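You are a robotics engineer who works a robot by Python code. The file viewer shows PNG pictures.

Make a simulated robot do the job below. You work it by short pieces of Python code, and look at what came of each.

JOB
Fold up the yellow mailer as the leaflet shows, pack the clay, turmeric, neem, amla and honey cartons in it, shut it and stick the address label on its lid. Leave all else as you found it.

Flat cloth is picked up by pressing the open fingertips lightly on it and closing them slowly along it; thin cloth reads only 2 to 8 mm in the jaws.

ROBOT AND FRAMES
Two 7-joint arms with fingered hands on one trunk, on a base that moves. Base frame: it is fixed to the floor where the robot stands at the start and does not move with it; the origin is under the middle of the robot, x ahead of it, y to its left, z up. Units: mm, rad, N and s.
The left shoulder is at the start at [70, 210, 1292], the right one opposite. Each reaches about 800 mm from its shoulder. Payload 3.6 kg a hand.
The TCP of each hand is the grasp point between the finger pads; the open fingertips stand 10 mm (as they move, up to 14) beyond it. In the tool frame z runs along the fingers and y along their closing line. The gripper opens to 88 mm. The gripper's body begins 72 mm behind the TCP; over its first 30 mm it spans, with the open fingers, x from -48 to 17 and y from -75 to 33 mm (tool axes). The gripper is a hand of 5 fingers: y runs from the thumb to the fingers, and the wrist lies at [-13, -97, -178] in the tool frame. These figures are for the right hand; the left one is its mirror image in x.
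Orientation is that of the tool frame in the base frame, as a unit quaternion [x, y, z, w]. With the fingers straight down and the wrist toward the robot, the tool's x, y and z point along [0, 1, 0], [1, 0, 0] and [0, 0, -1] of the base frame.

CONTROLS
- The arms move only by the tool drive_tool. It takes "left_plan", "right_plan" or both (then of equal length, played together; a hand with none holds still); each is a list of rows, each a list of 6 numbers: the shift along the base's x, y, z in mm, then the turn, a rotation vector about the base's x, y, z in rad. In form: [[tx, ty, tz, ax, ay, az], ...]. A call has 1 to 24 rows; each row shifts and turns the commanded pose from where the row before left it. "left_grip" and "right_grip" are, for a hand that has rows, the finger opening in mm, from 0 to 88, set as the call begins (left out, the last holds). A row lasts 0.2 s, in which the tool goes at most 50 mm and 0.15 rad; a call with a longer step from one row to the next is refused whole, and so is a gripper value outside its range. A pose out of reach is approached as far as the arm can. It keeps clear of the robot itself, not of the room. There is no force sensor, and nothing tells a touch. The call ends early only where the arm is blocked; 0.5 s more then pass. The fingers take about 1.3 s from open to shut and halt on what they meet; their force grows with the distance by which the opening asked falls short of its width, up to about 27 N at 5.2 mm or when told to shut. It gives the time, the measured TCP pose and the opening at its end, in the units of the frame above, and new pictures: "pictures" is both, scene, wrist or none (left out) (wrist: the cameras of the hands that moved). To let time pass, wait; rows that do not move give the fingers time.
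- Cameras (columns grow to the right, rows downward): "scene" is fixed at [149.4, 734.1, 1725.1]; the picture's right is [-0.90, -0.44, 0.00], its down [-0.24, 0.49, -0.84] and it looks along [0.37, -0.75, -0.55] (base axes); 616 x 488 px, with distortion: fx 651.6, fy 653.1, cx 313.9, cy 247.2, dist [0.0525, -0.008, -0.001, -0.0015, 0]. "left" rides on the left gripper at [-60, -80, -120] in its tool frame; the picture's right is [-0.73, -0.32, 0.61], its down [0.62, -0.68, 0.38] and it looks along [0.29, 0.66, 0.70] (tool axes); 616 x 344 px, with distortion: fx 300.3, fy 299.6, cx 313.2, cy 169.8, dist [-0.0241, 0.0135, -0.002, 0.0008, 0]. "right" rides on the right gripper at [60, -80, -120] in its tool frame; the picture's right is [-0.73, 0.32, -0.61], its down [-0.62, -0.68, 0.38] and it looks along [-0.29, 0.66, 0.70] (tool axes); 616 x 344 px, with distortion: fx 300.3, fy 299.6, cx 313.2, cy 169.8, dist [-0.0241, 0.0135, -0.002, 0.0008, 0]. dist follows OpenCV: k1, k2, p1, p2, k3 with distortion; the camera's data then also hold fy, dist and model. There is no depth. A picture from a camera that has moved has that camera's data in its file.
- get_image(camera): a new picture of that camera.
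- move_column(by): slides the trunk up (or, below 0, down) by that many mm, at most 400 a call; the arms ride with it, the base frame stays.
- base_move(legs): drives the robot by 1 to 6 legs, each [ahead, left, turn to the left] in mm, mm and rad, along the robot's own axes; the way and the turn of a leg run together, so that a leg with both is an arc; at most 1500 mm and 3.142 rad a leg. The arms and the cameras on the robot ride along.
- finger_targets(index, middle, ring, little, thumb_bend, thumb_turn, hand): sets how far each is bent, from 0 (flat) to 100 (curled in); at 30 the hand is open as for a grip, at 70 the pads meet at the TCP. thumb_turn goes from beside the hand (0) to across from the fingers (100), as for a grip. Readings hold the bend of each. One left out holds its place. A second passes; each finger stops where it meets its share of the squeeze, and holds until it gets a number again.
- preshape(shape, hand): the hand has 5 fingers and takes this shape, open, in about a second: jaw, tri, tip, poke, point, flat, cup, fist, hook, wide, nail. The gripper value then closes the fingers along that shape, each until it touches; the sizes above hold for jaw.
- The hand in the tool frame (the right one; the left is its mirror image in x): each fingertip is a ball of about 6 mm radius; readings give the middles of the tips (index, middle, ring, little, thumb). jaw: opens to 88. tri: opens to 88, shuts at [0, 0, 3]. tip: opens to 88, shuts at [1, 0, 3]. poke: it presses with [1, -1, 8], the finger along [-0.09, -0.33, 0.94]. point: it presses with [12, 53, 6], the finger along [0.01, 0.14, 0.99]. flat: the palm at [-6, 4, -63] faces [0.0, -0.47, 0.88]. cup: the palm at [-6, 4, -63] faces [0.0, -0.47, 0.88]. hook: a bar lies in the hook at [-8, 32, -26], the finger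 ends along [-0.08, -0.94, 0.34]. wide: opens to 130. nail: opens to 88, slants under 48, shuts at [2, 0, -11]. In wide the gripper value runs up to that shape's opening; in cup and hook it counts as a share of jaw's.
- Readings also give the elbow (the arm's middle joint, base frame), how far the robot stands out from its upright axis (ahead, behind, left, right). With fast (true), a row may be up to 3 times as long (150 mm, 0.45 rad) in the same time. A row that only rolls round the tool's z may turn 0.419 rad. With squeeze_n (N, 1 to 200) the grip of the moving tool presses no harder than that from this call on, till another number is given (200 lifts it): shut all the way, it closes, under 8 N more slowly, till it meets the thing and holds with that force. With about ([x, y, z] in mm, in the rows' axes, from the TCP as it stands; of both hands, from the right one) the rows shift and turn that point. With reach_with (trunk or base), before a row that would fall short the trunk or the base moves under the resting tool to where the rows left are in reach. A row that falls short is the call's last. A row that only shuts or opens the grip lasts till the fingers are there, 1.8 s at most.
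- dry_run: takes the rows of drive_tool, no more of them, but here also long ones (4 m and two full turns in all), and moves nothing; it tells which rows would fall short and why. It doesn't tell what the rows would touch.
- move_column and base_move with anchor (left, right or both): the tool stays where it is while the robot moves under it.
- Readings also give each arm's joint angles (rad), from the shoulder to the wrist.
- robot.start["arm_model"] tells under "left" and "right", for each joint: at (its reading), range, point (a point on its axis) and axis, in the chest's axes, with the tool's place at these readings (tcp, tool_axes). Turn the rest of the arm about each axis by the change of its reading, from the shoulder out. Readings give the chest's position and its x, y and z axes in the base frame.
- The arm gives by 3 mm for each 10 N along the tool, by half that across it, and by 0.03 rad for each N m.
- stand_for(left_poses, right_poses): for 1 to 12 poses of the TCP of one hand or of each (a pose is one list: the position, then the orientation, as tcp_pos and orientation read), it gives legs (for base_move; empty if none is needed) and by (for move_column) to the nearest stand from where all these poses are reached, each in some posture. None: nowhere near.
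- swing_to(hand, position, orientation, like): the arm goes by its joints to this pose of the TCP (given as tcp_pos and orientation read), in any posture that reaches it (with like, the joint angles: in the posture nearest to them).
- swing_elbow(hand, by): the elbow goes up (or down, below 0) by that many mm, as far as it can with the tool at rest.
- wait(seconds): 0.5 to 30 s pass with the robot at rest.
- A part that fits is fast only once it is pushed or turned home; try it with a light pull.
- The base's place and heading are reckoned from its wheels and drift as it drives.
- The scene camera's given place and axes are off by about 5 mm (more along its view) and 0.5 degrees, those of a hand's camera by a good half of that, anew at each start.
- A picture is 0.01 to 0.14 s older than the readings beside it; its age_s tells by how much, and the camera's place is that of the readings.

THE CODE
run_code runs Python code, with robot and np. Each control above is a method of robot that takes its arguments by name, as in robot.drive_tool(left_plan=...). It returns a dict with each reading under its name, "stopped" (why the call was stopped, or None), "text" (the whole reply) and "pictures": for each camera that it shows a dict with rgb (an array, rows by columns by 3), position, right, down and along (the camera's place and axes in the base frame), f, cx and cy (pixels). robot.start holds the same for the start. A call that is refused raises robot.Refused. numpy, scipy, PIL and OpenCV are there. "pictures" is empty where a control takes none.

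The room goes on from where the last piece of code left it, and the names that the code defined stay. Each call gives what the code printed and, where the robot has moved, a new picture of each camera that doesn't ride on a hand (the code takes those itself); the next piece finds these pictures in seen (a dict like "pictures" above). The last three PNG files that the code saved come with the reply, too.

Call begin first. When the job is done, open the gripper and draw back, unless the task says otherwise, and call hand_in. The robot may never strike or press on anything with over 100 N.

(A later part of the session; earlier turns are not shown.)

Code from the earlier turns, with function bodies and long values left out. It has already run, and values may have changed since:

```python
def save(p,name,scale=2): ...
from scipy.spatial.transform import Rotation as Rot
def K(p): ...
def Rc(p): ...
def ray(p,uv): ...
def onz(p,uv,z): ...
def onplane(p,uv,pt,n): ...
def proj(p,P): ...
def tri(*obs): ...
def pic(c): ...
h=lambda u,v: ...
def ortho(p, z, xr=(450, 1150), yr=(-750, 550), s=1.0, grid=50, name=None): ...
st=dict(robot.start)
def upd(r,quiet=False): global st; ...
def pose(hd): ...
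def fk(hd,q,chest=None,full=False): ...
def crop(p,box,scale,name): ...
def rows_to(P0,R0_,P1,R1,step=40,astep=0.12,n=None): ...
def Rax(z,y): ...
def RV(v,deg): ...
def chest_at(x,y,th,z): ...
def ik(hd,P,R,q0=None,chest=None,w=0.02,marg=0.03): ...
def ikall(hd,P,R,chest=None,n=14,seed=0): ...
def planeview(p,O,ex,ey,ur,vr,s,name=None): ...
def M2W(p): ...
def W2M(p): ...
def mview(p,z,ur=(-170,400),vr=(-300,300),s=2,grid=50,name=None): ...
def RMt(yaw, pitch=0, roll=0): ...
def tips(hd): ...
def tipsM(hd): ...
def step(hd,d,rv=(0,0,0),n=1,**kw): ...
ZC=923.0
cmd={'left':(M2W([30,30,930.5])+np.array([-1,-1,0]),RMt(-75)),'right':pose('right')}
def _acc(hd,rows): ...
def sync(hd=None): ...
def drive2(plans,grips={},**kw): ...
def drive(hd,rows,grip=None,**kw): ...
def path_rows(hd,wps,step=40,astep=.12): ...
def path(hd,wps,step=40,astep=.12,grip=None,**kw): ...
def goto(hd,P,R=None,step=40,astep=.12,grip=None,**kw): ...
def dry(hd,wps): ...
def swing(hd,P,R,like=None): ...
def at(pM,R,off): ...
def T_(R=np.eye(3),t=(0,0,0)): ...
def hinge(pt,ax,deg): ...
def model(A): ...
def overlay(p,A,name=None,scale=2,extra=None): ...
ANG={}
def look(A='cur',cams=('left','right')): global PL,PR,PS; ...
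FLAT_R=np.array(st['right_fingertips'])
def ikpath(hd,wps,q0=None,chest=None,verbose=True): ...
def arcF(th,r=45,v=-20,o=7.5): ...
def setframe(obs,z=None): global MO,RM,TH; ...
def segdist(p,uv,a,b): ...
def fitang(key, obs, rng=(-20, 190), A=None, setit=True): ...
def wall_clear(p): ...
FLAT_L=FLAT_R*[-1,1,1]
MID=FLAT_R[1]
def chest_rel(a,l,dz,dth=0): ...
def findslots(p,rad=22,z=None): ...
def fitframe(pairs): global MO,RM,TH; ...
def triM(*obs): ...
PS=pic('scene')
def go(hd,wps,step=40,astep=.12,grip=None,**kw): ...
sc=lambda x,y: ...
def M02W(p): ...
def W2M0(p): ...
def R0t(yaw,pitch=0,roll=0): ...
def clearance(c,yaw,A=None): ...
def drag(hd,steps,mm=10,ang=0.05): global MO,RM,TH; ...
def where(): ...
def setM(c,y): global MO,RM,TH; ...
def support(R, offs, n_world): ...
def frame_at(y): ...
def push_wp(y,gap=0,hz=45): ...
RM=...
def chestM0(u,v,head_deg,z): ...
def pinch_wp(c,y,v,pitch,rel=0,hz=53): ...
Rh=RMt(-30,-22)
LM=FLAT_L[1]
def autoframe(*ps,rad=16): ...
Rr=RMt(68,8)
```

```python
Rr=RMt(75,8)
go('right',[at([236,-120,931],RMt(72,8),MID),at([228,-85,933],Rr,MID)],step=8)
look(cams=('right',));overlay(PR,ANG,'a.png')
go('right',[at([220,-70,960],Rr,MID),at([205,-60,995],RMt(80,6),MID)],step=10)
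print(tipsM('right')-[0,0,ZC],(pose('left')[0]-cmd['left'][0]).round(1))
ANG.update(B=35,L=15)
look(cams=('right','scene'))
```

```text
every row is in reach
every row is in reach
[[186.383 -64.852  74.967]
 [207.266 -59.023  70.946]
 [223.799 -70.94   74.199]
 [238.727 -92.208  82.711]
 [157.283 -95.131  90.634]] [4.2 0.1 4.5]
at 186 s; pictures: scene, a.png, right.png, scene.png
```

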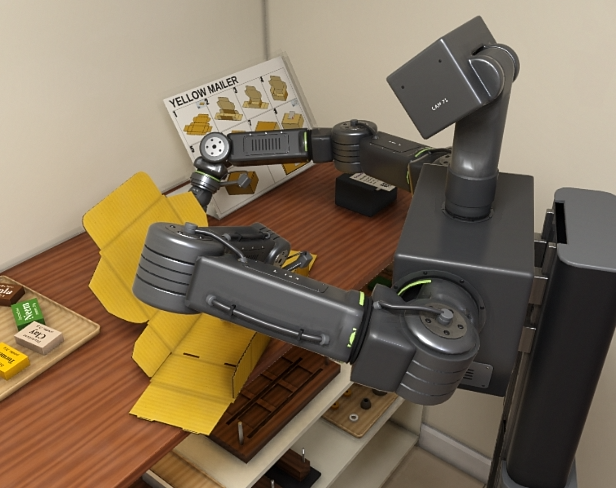

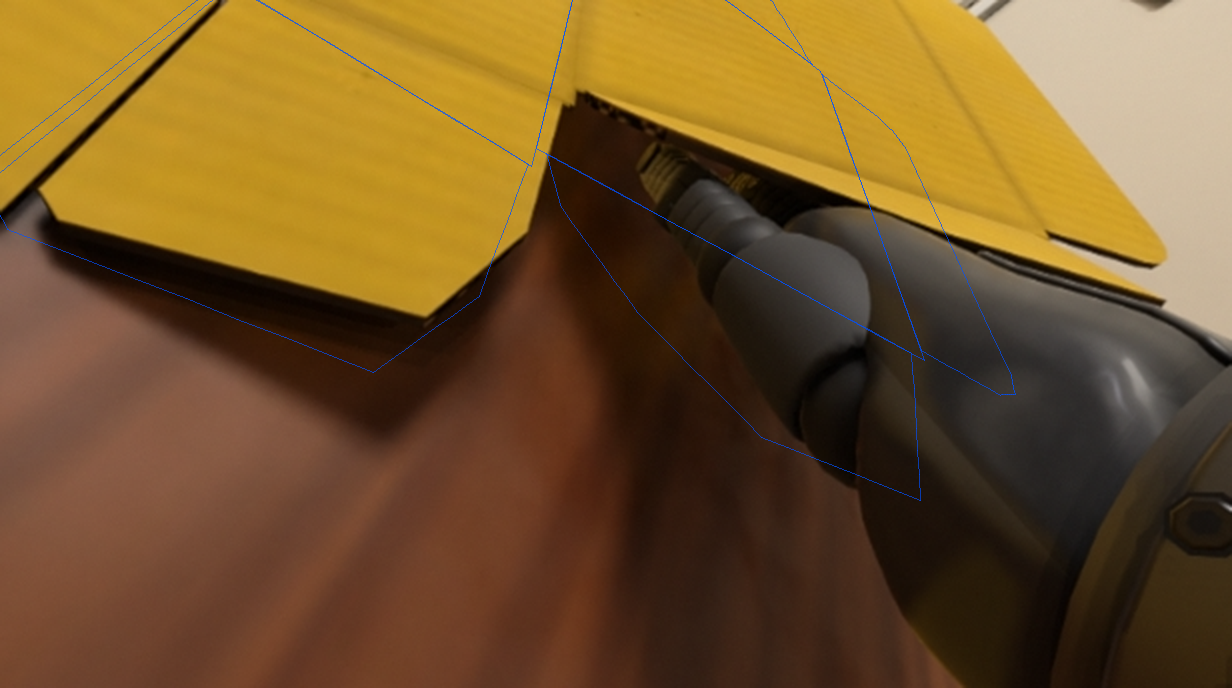

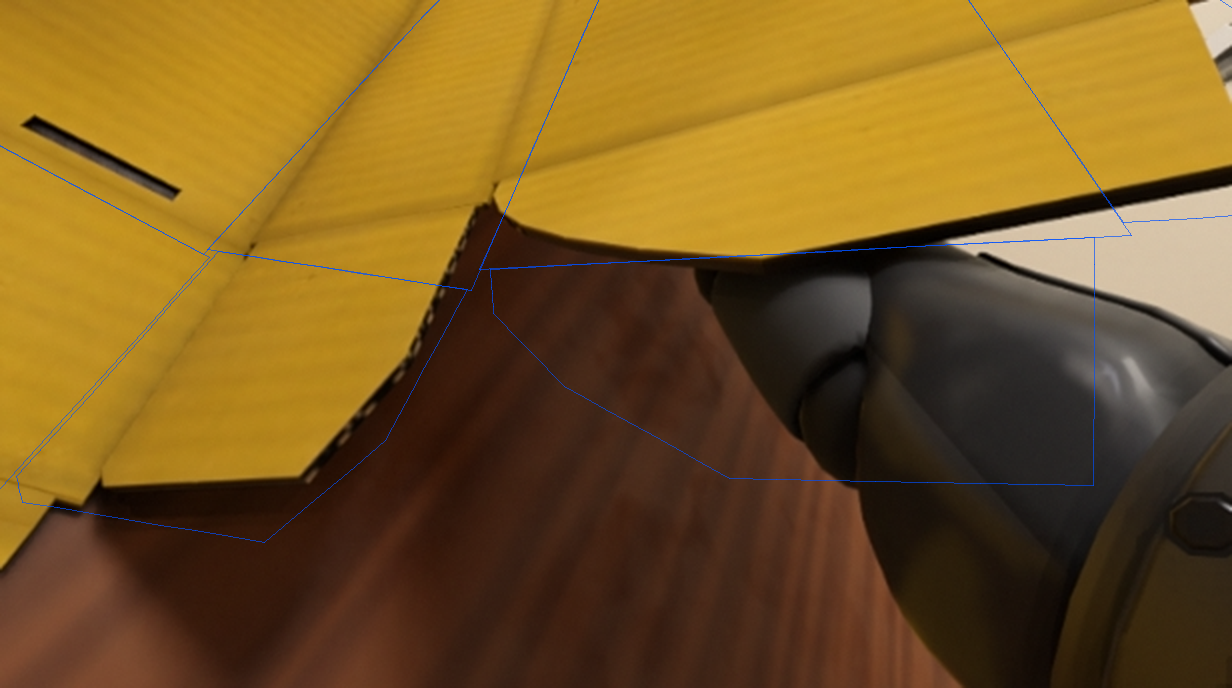

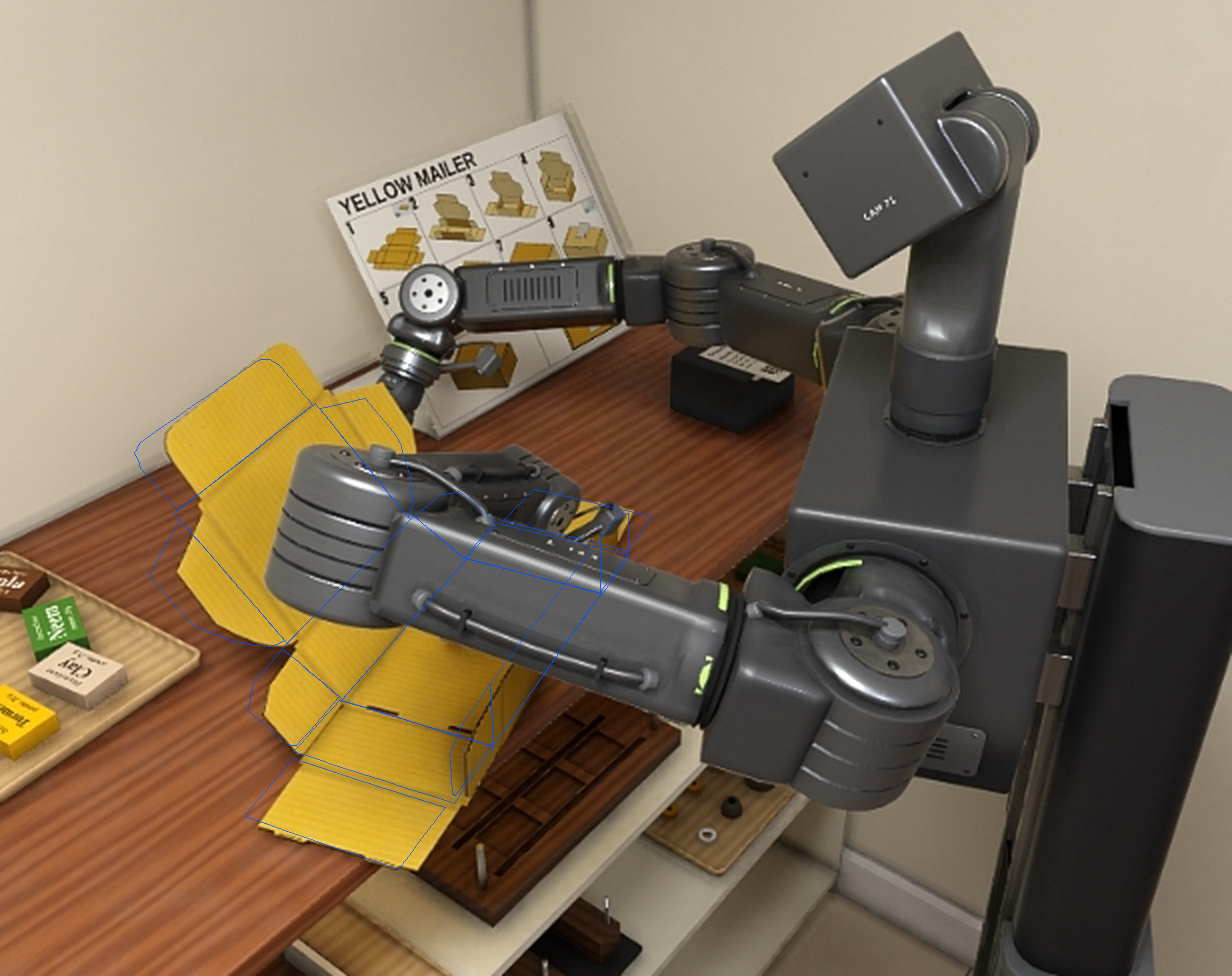

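```python
triM((PR,(1188,3)),(PS,(325,391)))
triM((PR,(765,262)),(PS,(414,428)))
for n,uv in[('slotL+',(383,711)),('slotL-',(462,730)),('ILback',(259,826)),('ILfront',(418,869))]:print(n,W2M(onz(PS,h(*uv),ZC-1)).round(1))
for z in(0,5,10,15):print(z,W2M(onz(PR,h(178,194),ZC+z)).round(1),W2M(onz(PR,h(27,121),ZC+z)).round(1),W2M(onz(PR,h(250,249),ZC+z)).round(1))
print(W2M(PR['position'])-[0,0,ZC])
```

```text
[203.7 -89.3 184.7] [1.3, 1.3]
[ 151.4 -156.9  121.4] [1.5, 1.5]
slotL+ [ 34.6 115.1 922. ]
slotL- [-42.6 109.7 922. ]
ILback [ 54.9 269.5 922. ]
ILfront [-86.2 259.4 922. ]
0 [  63.3 -105.   923. ] [  31.2 -108.2  923. ] [  84.5 -109.3  923. ]
5 [  64.7 -108.8  928. ] [  33.6 -111.9  928. ] [  85.3 -112.9  928. ]
10 [  66.1 -112.5  933. ] [  36.1 -115.5  933. ] [  86.  -116.5  933. ]
15 [  67.5 -116.3  938. ] [  38.5 -119.1  938. ] [  86.8 -120.1  938. ]
[ 108.072 -223.465  158.1  ]
at 186 s; pictures: none, as the robot has not moved
```

```python
fitframe([(onz(PS,h(383,711),ZC-1)[:2],(41,111.5)),(onz(PS,h(462,730),ZC-1)[:2],(-38,111.5)),(onz(PS,h(259,826),ZC-1)[:2],(72,266)),(onz(PS,h(418,869),ZC-1)[:2],(-72,266)),(onz(PR,h(178,194),ZC+5)[:2],(57,-111.5)),(onz(PR,h(27,121),ZC+4)[:2],(25,-111.5))])
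fitang('B',[(PS,(264,714),'BL',3),(PS,(272,675),'BL',4)],rng=(0,90))
fitang('L',[(PS,(199,497),'L',3),(PS,(323,391),'L',2)],rng=(-20,90))
fitang('WR',[(PR,(765,262),'WR',3)],rng=(-20,90))
overlay(PR,ANG,'a.png');overlay(PS,ANG,'b.png');print(tipsM('right')-[0,0,ZC]);where()
```

```text
6 pts shift (old M) [ 1.2 -0.4  0. ] turn deg 3.59 res [1.8 1.6 1.4 1.6 0.8 1. ]
B [(57, np.float64(3.9))]
L [(-1, np.float64(4.5))]
WR [(15, np.float64(0.6))]
[[ 180.802  -75.919   74.967]
 [ 202.009  -71.41    70.946]
 [ 217.762  -84.34    74.199]
 [ 231.328 -106.502   82.711]
 [ 149.861 -104.315   90.634]]
centre M0 [ 9.  43.5] yaw 13.2
at 186 s; pictures: a.png, b.png
```

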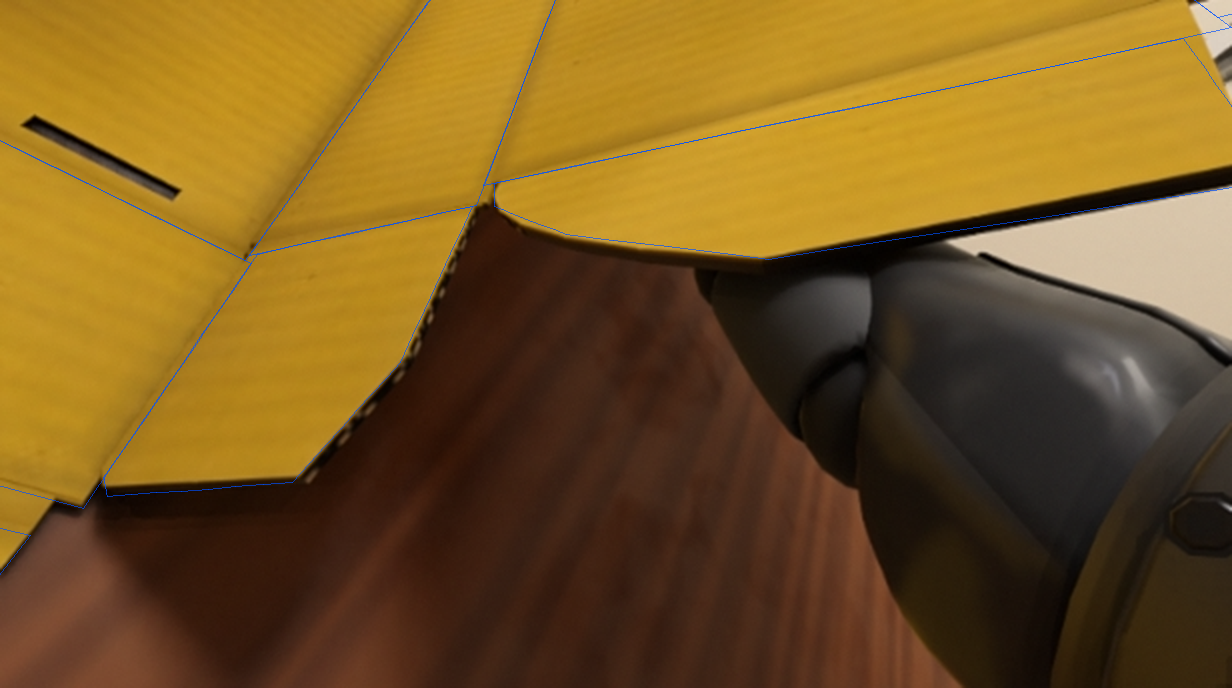

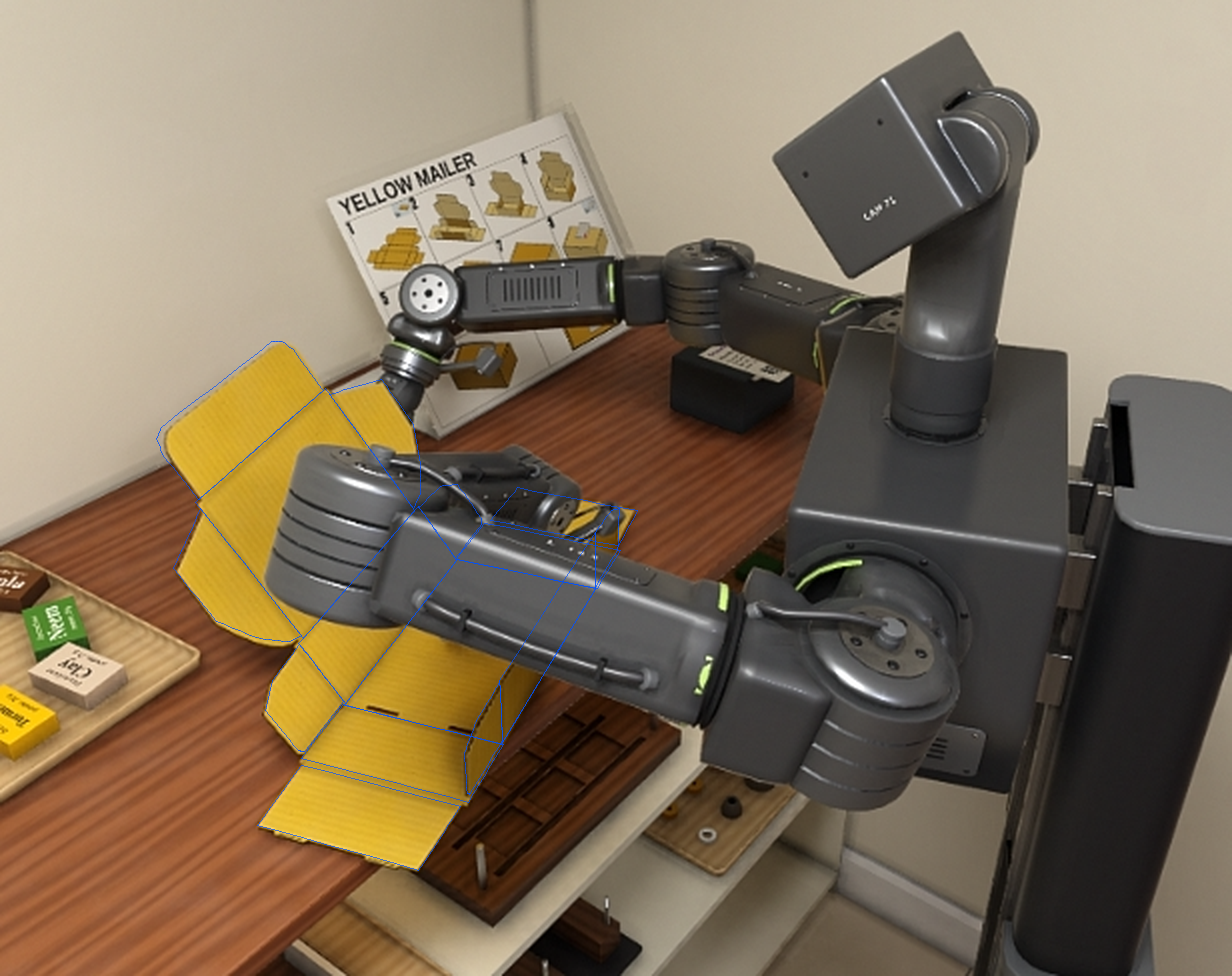

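```python
def backpush(th,r=112,v=-104,yaw=None,pitch=0,o=8):
    t=np.radians(th);d=np.array([np.cos(t),0,np.sin(t)]);n=np.array([np.sin(t),0,-np.cos(t)])  # n: outer side
    R=RMt(yaw,pitch);k,dd=support(R,FLAT_R,RM@n);TH_=FLAT_R[4]
    return at(np.array([77,v,ZC])+r*d+n*(o+dd[4]-dd[k]),R,TH_)
wps=[backpush(th,yaw=np.interp(th,[55,100],[77,90]),pitch=np.interp(th,[55,100],[6,0])) for th in(60,68,76,84,92,100)]
go('right',wps,step=10)
print(tipsM('right')-[0,0,ZC],(pose('left')[0]-cmd['left'][0]).round(1),st['right_joint angles'])
ANG.update(B=98,L=3,WR=10)
look(cams=('left','right','scene'))
```

```text
every row is in reach
[[  91.191  -69.293   91.739]
 [ 110.724  -60.376   86.719]
 [ 129.093  -68.838   90.833]
 [ 147.529  -86.187  101.166]
 [  67.868 -102.366  111.008]] [4.1 0.1 4.6] [1.417, 0.979, -1.464, 1.403, 2.082, -1.255, -1.19]
at 189 s; pictures: scene, left.png, right.png, scene.png
```

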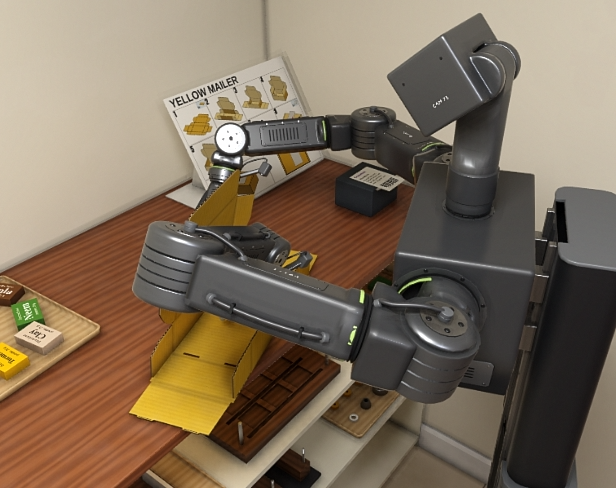

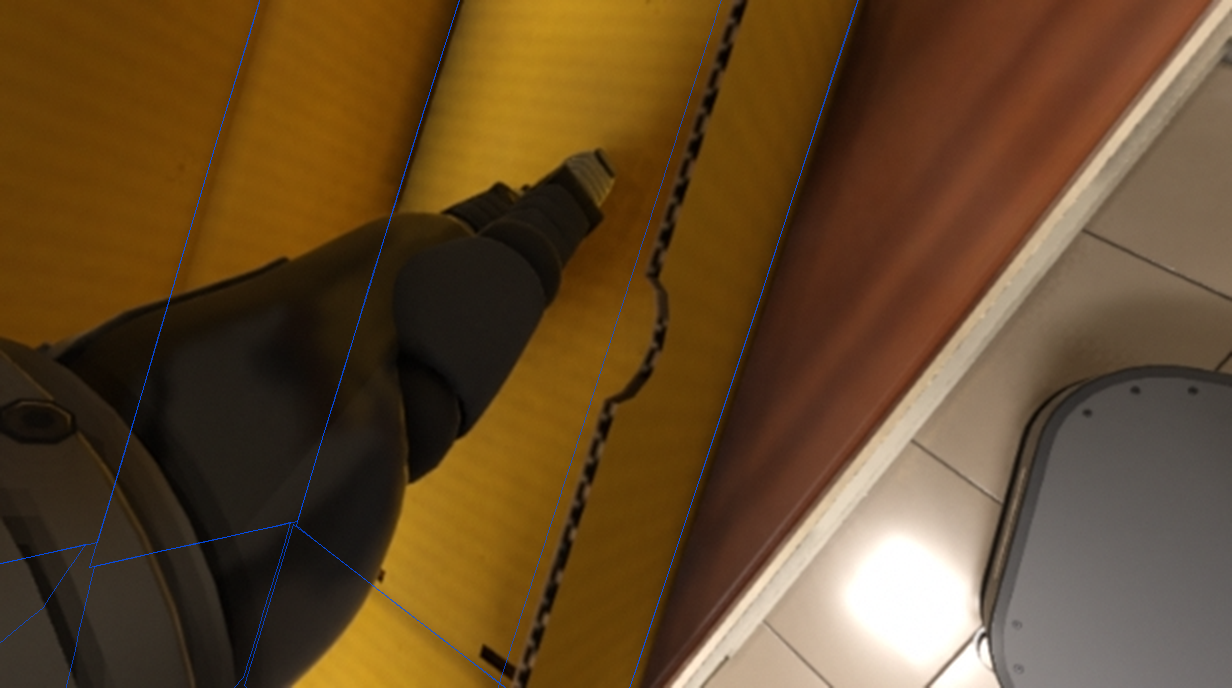

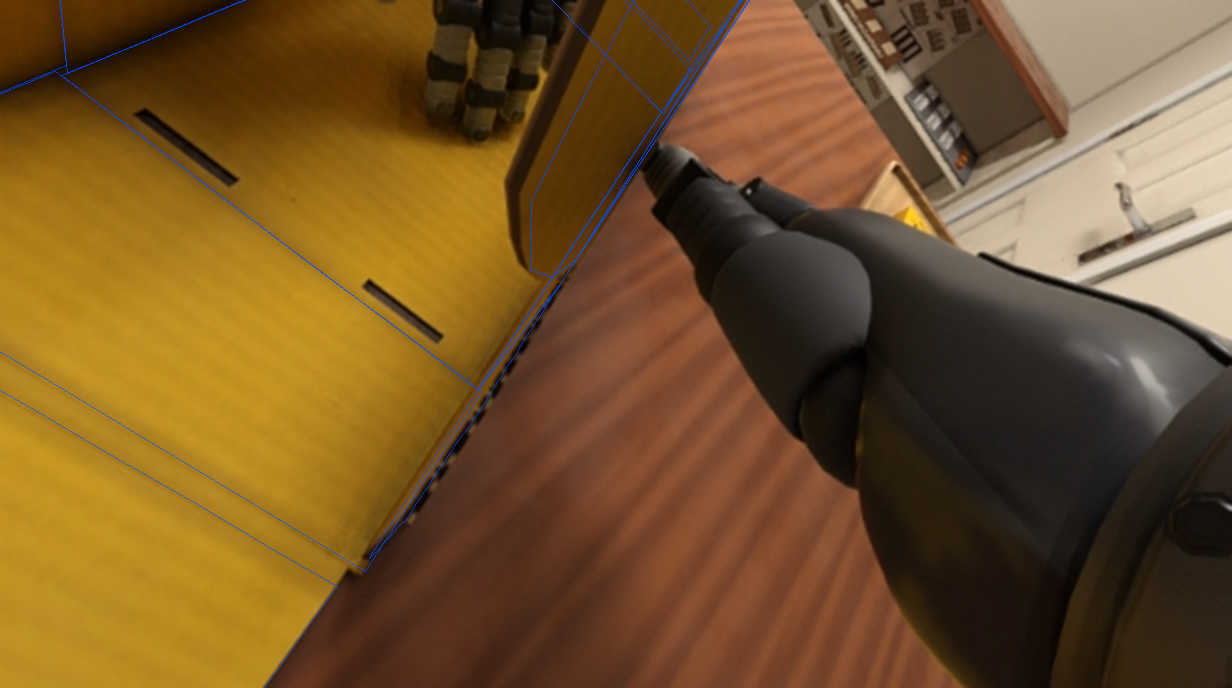

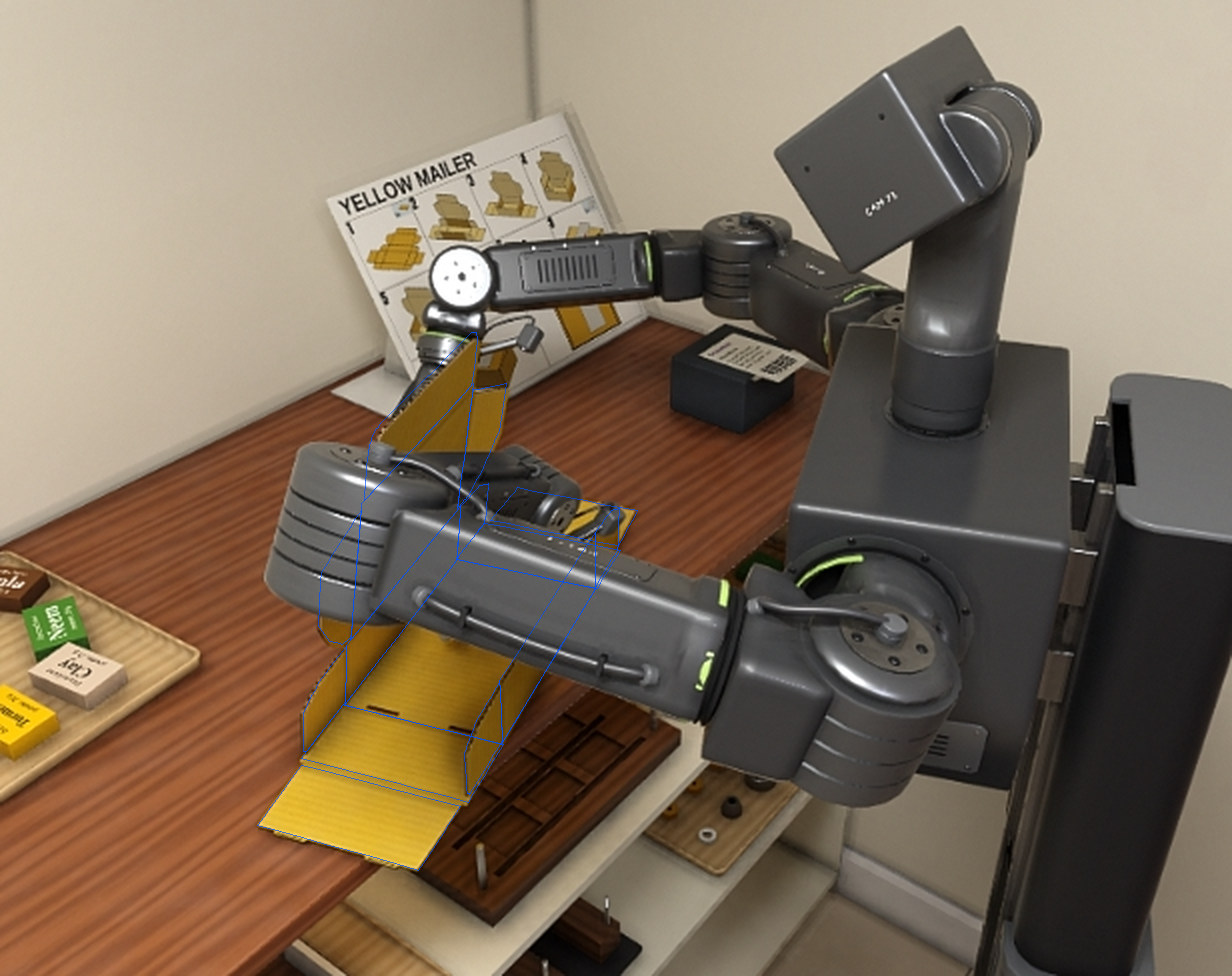

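```python
wps=[backpush(th,yaw=np.interp(th,[55,100],[77,90]),pitch=np.interp(th,[55,100],[6,0])) for th in(88,76,64,52,44)]
go('right',wps,step=12)
ANG.update(B=55,L=0,WR=0)
P,R=cmd['left']
Rh=RMt(-90,0)
go('left',[(P+[0,0,25],R),at([0,20,1030],RMt(-45,-15),LM),at([-18,55,1010],Rh,LM),at([-18,55,945],Rh,LM)],step=25)
look(cams=('left','right','scene'))
print(tipsM('left')-[0,0,ZC],st['left_joint angles'])
```

```text
every row is in reach
every row is in reach
[[-36.98   64.084  25.883]
 [-17.922  56.415  21.318]
 [ -0.077  63.522  26.248]
 [ 19.114  83.254  34.774]
 [-60.888  97.582  46.183]] [1.566, 0.716, -1.885, 1.908, 1.855, -0.707, -0.654]
at 195 s; pictures: scene, left.png, right.png, scene.png
```

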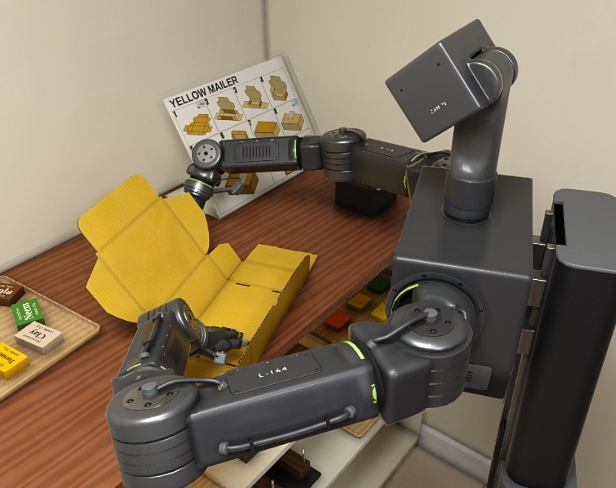

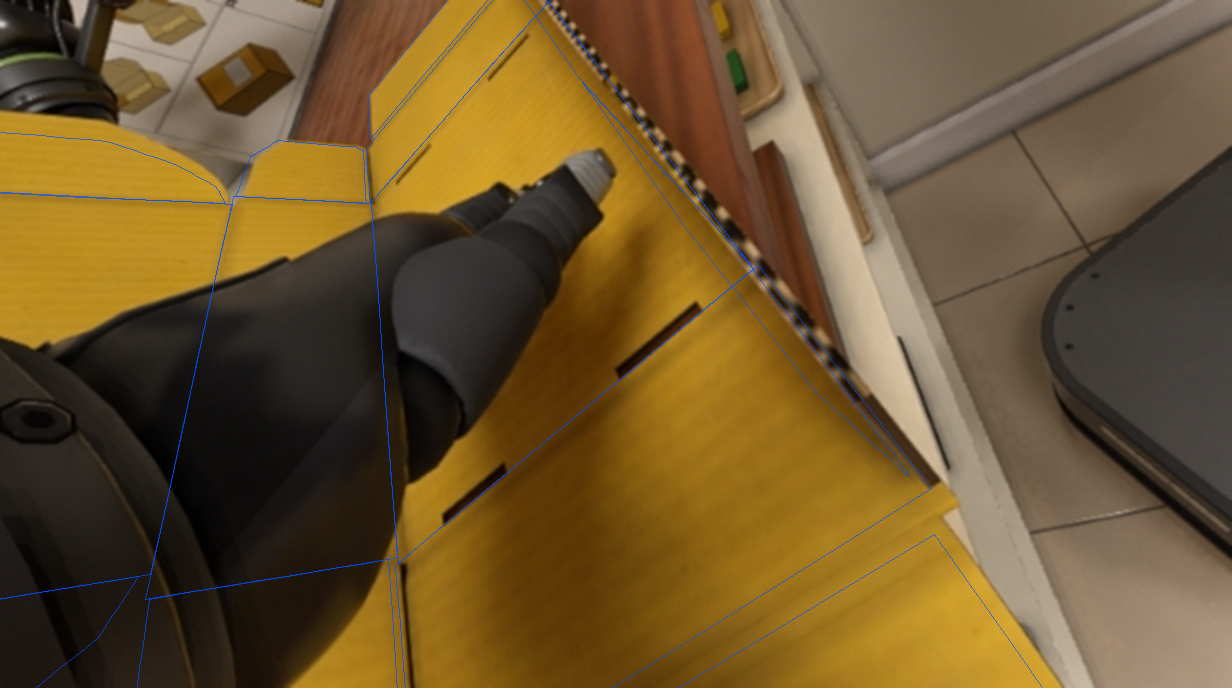

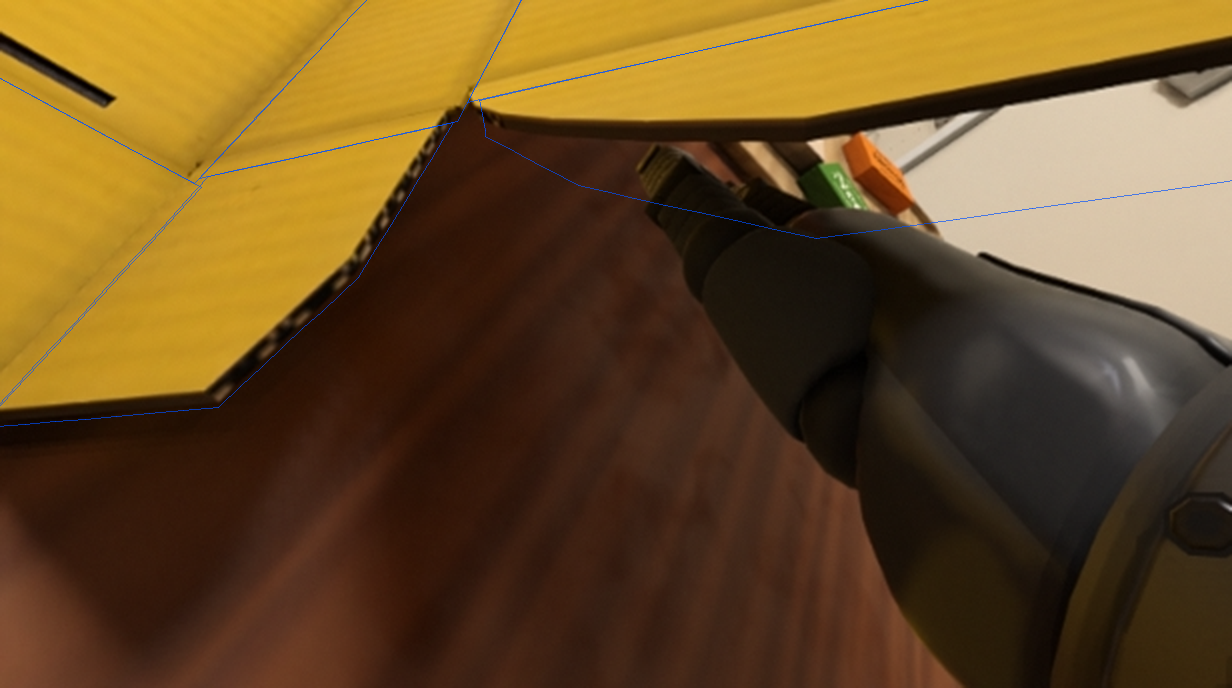

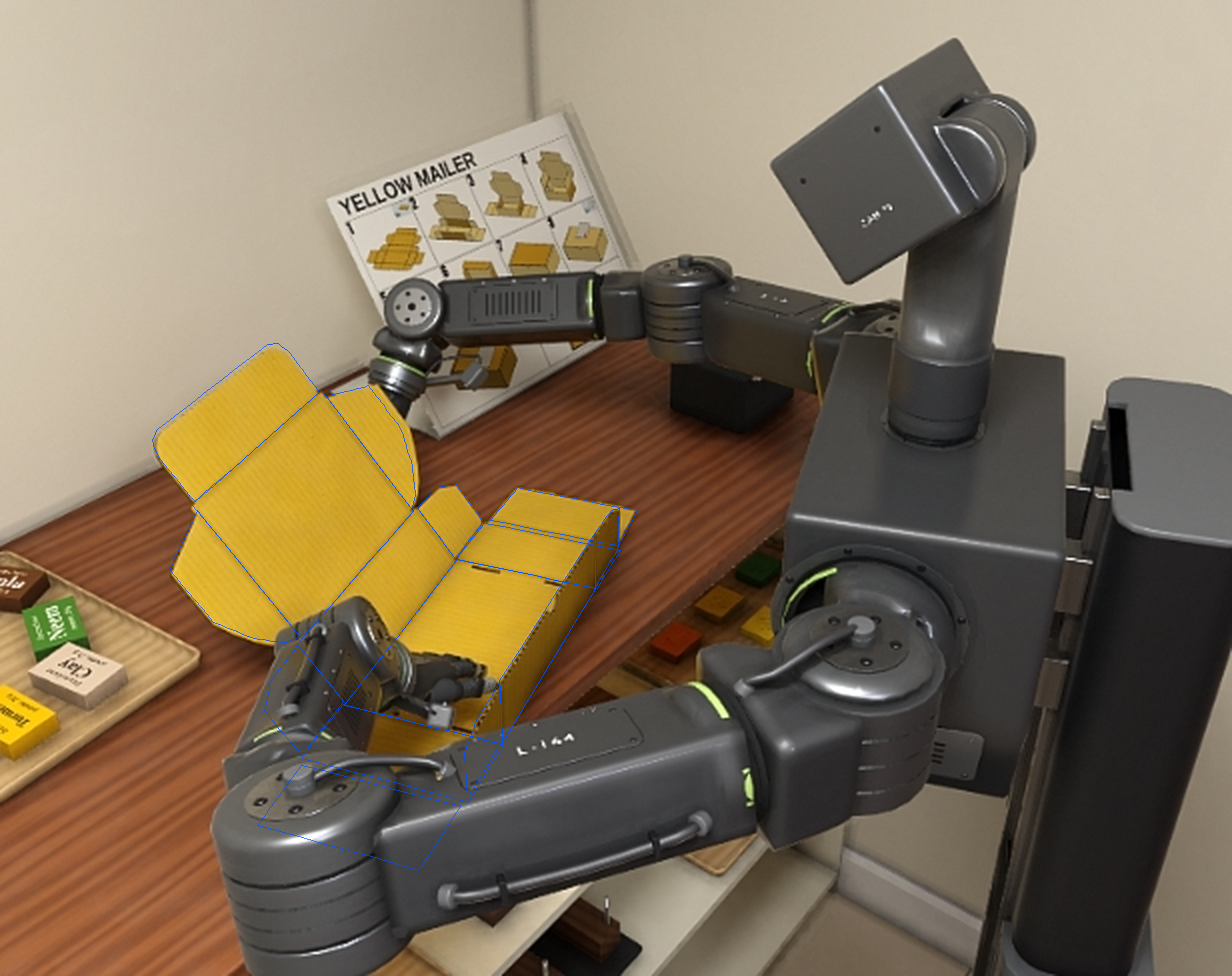

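```python
autoframe(PL,PR,rad=12)
go('left',[at([-18,55,930],Rh,LM),at([-18,55,917],Rh,LM)],step=5)
print((pose('left')[0]-cmd['left'][0]).round(1),(tipsM('left')-[0,0,ZC]).round(1))
def bp(th,r=108): return backpush(th,r=r,yaw=np.interp(th,[55,100,130],[77,90,95]),pitch=np.interp(th,[55,100],[6,0]))
go('right',[bp(th) for th in(55,68,80,92,102,112,122)],step=10)
print(tipsM('right')-[0,0,ZC],(pose('left')[0]-cmd['left'][0]).round(1),st['right_joint angles'])
ANG.update(B=118,L=5,WR=15)
look(cams=('left','right','scene'))
```

```text
3 pts shift (old M) [-3.6  4.8  0. ] turn deg 0.01 res [2.5 2.5 0.2]
every row is in reach
[1.4 1.3 2.4] [[-35.2  64.5   4.5]
 [-16.4  53.9   4.5]
 [  1.7  63.2   4.3]
 [ 20.9  84.2  11.9]
 [-59.3  98.3  22.1]]
every row is in reach
[[  49.368  -69.843   76.195]
 [  68.241  -59.602   71.18 ]
 [  87.15   -66.815   75.228]
 [ 106.74   -82.915   85.457]
 [  26.885 -106.2     95.364]] [ 1.6 -1.5  5.1] [1.395, 1.065, -1.478, 1.581, 2.077, -1.218, -1.182]
at 201 s; pictures: scene, left.png, right.png, scene.png
```

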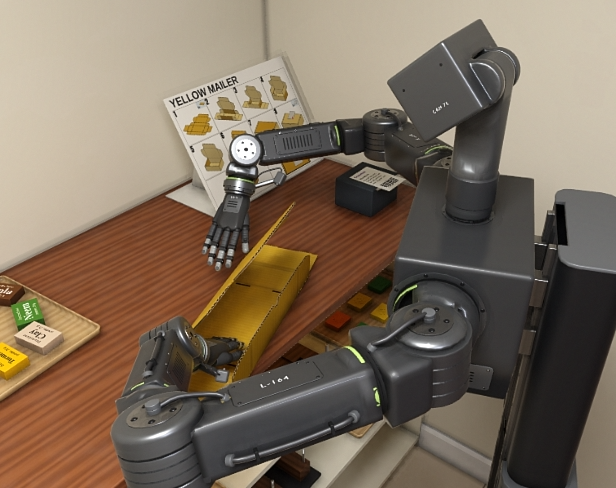

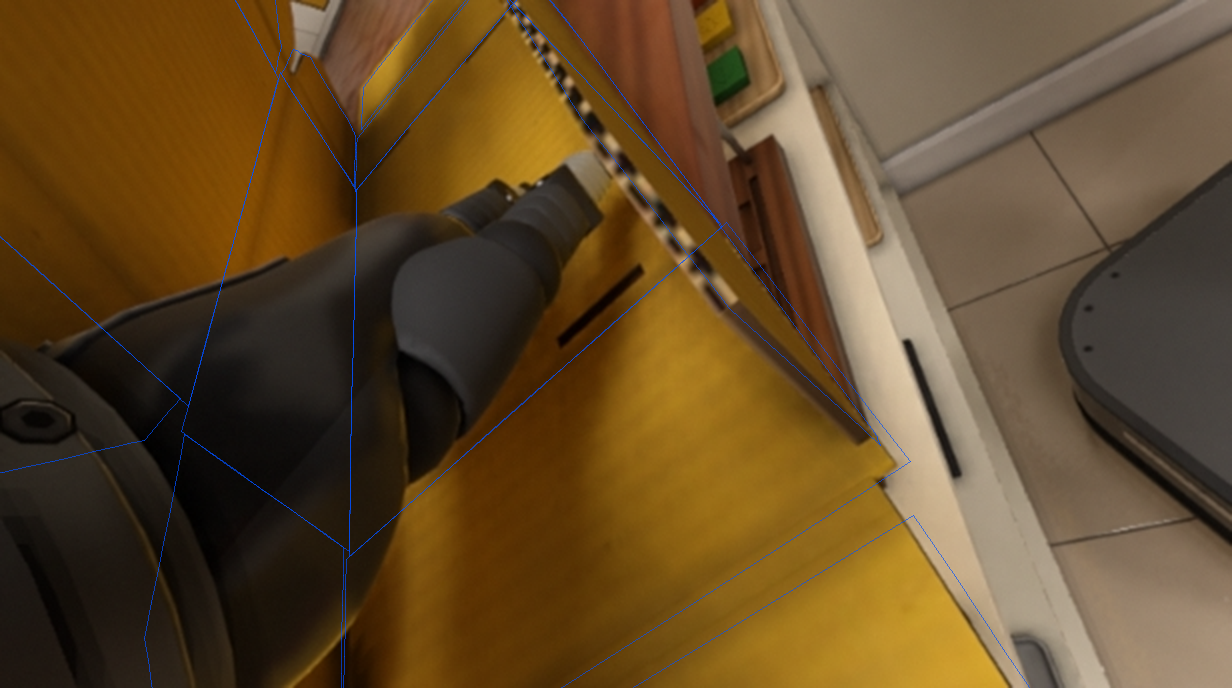

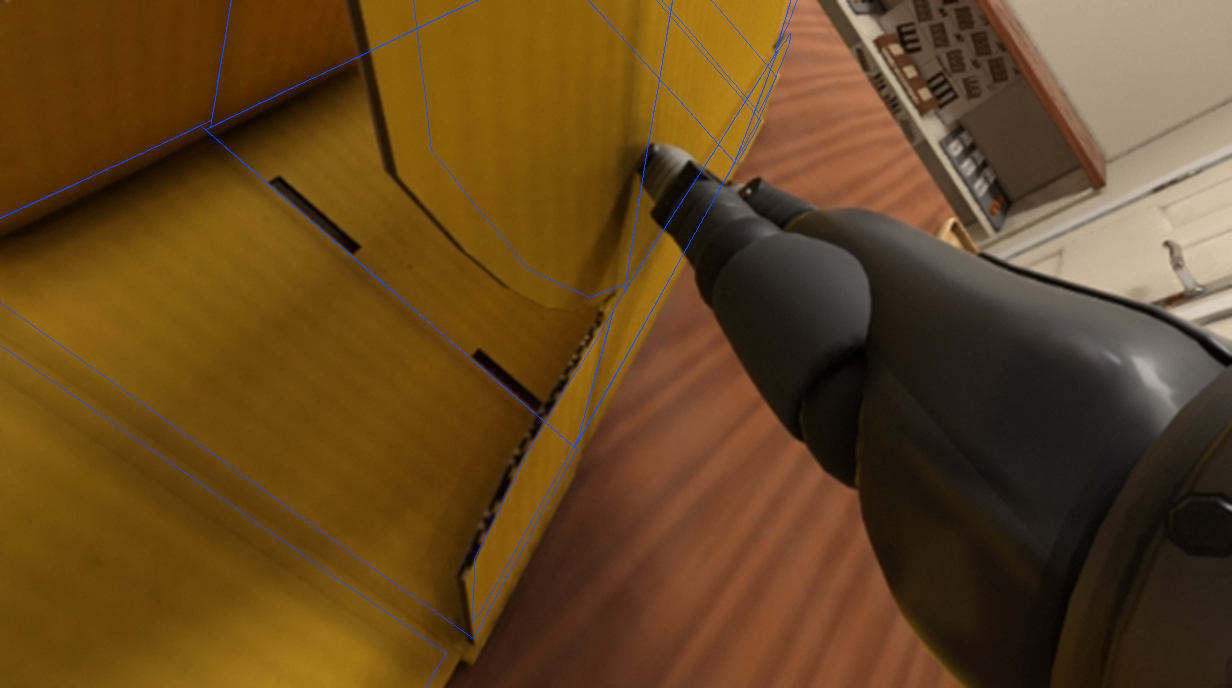

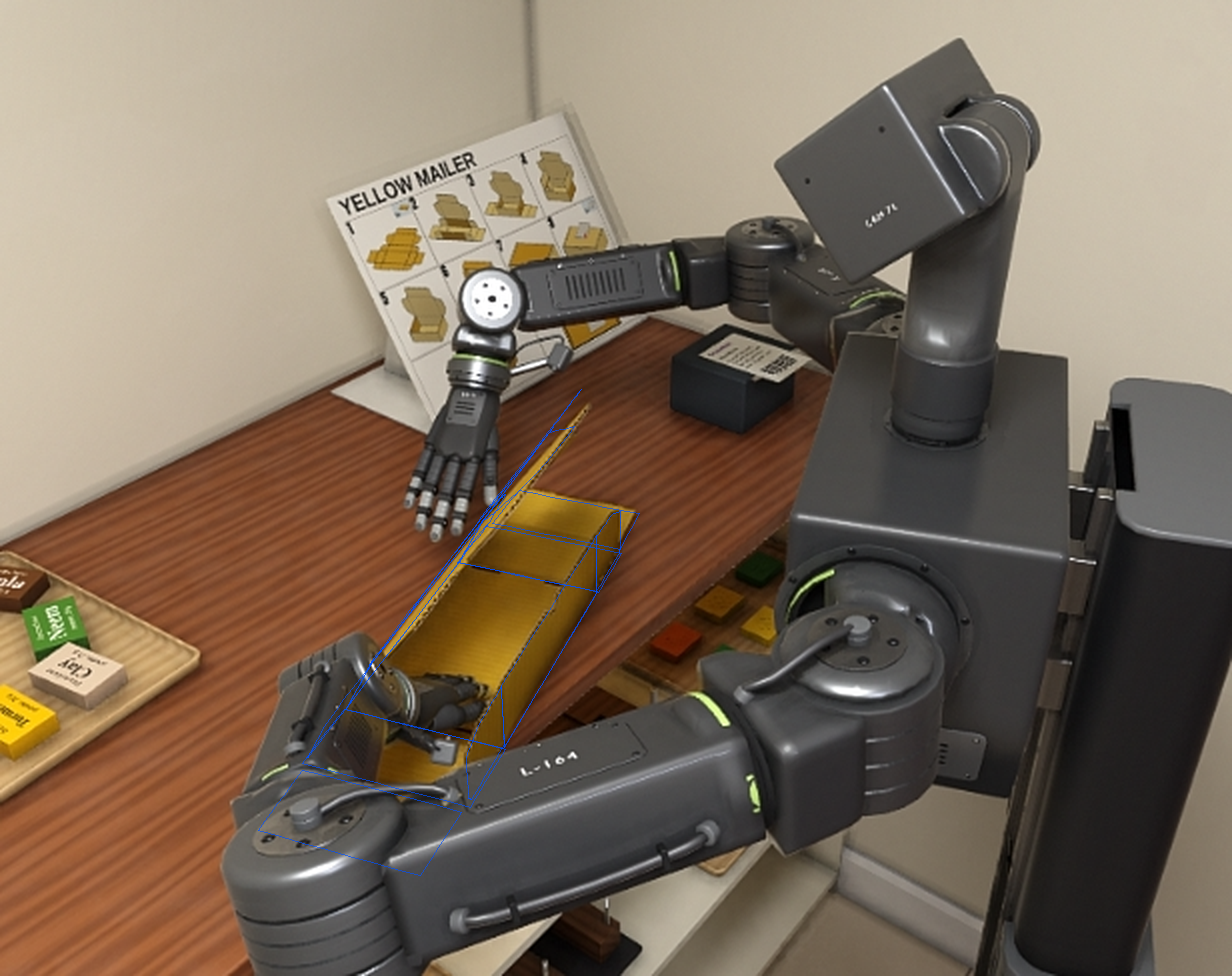

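```python
go('right',[bp(128,104),bp(134,100)],step=8)
ANG.update(B=131,L=3,WR=15)
look(cams=('right','scene'));overlay(PR,ANG,'a.png');overlay(PS,ANG,'b.png')
go('right',[bp(th) for th in(122,110,98,86,76)],step=12)
ANG.update(B=90,L=0,WR=15)
look(cams=('right',))
```

```text
every row is in reach
every row is in reach
at 206 s; pictures: scene, a.png, b.png, right.png
```

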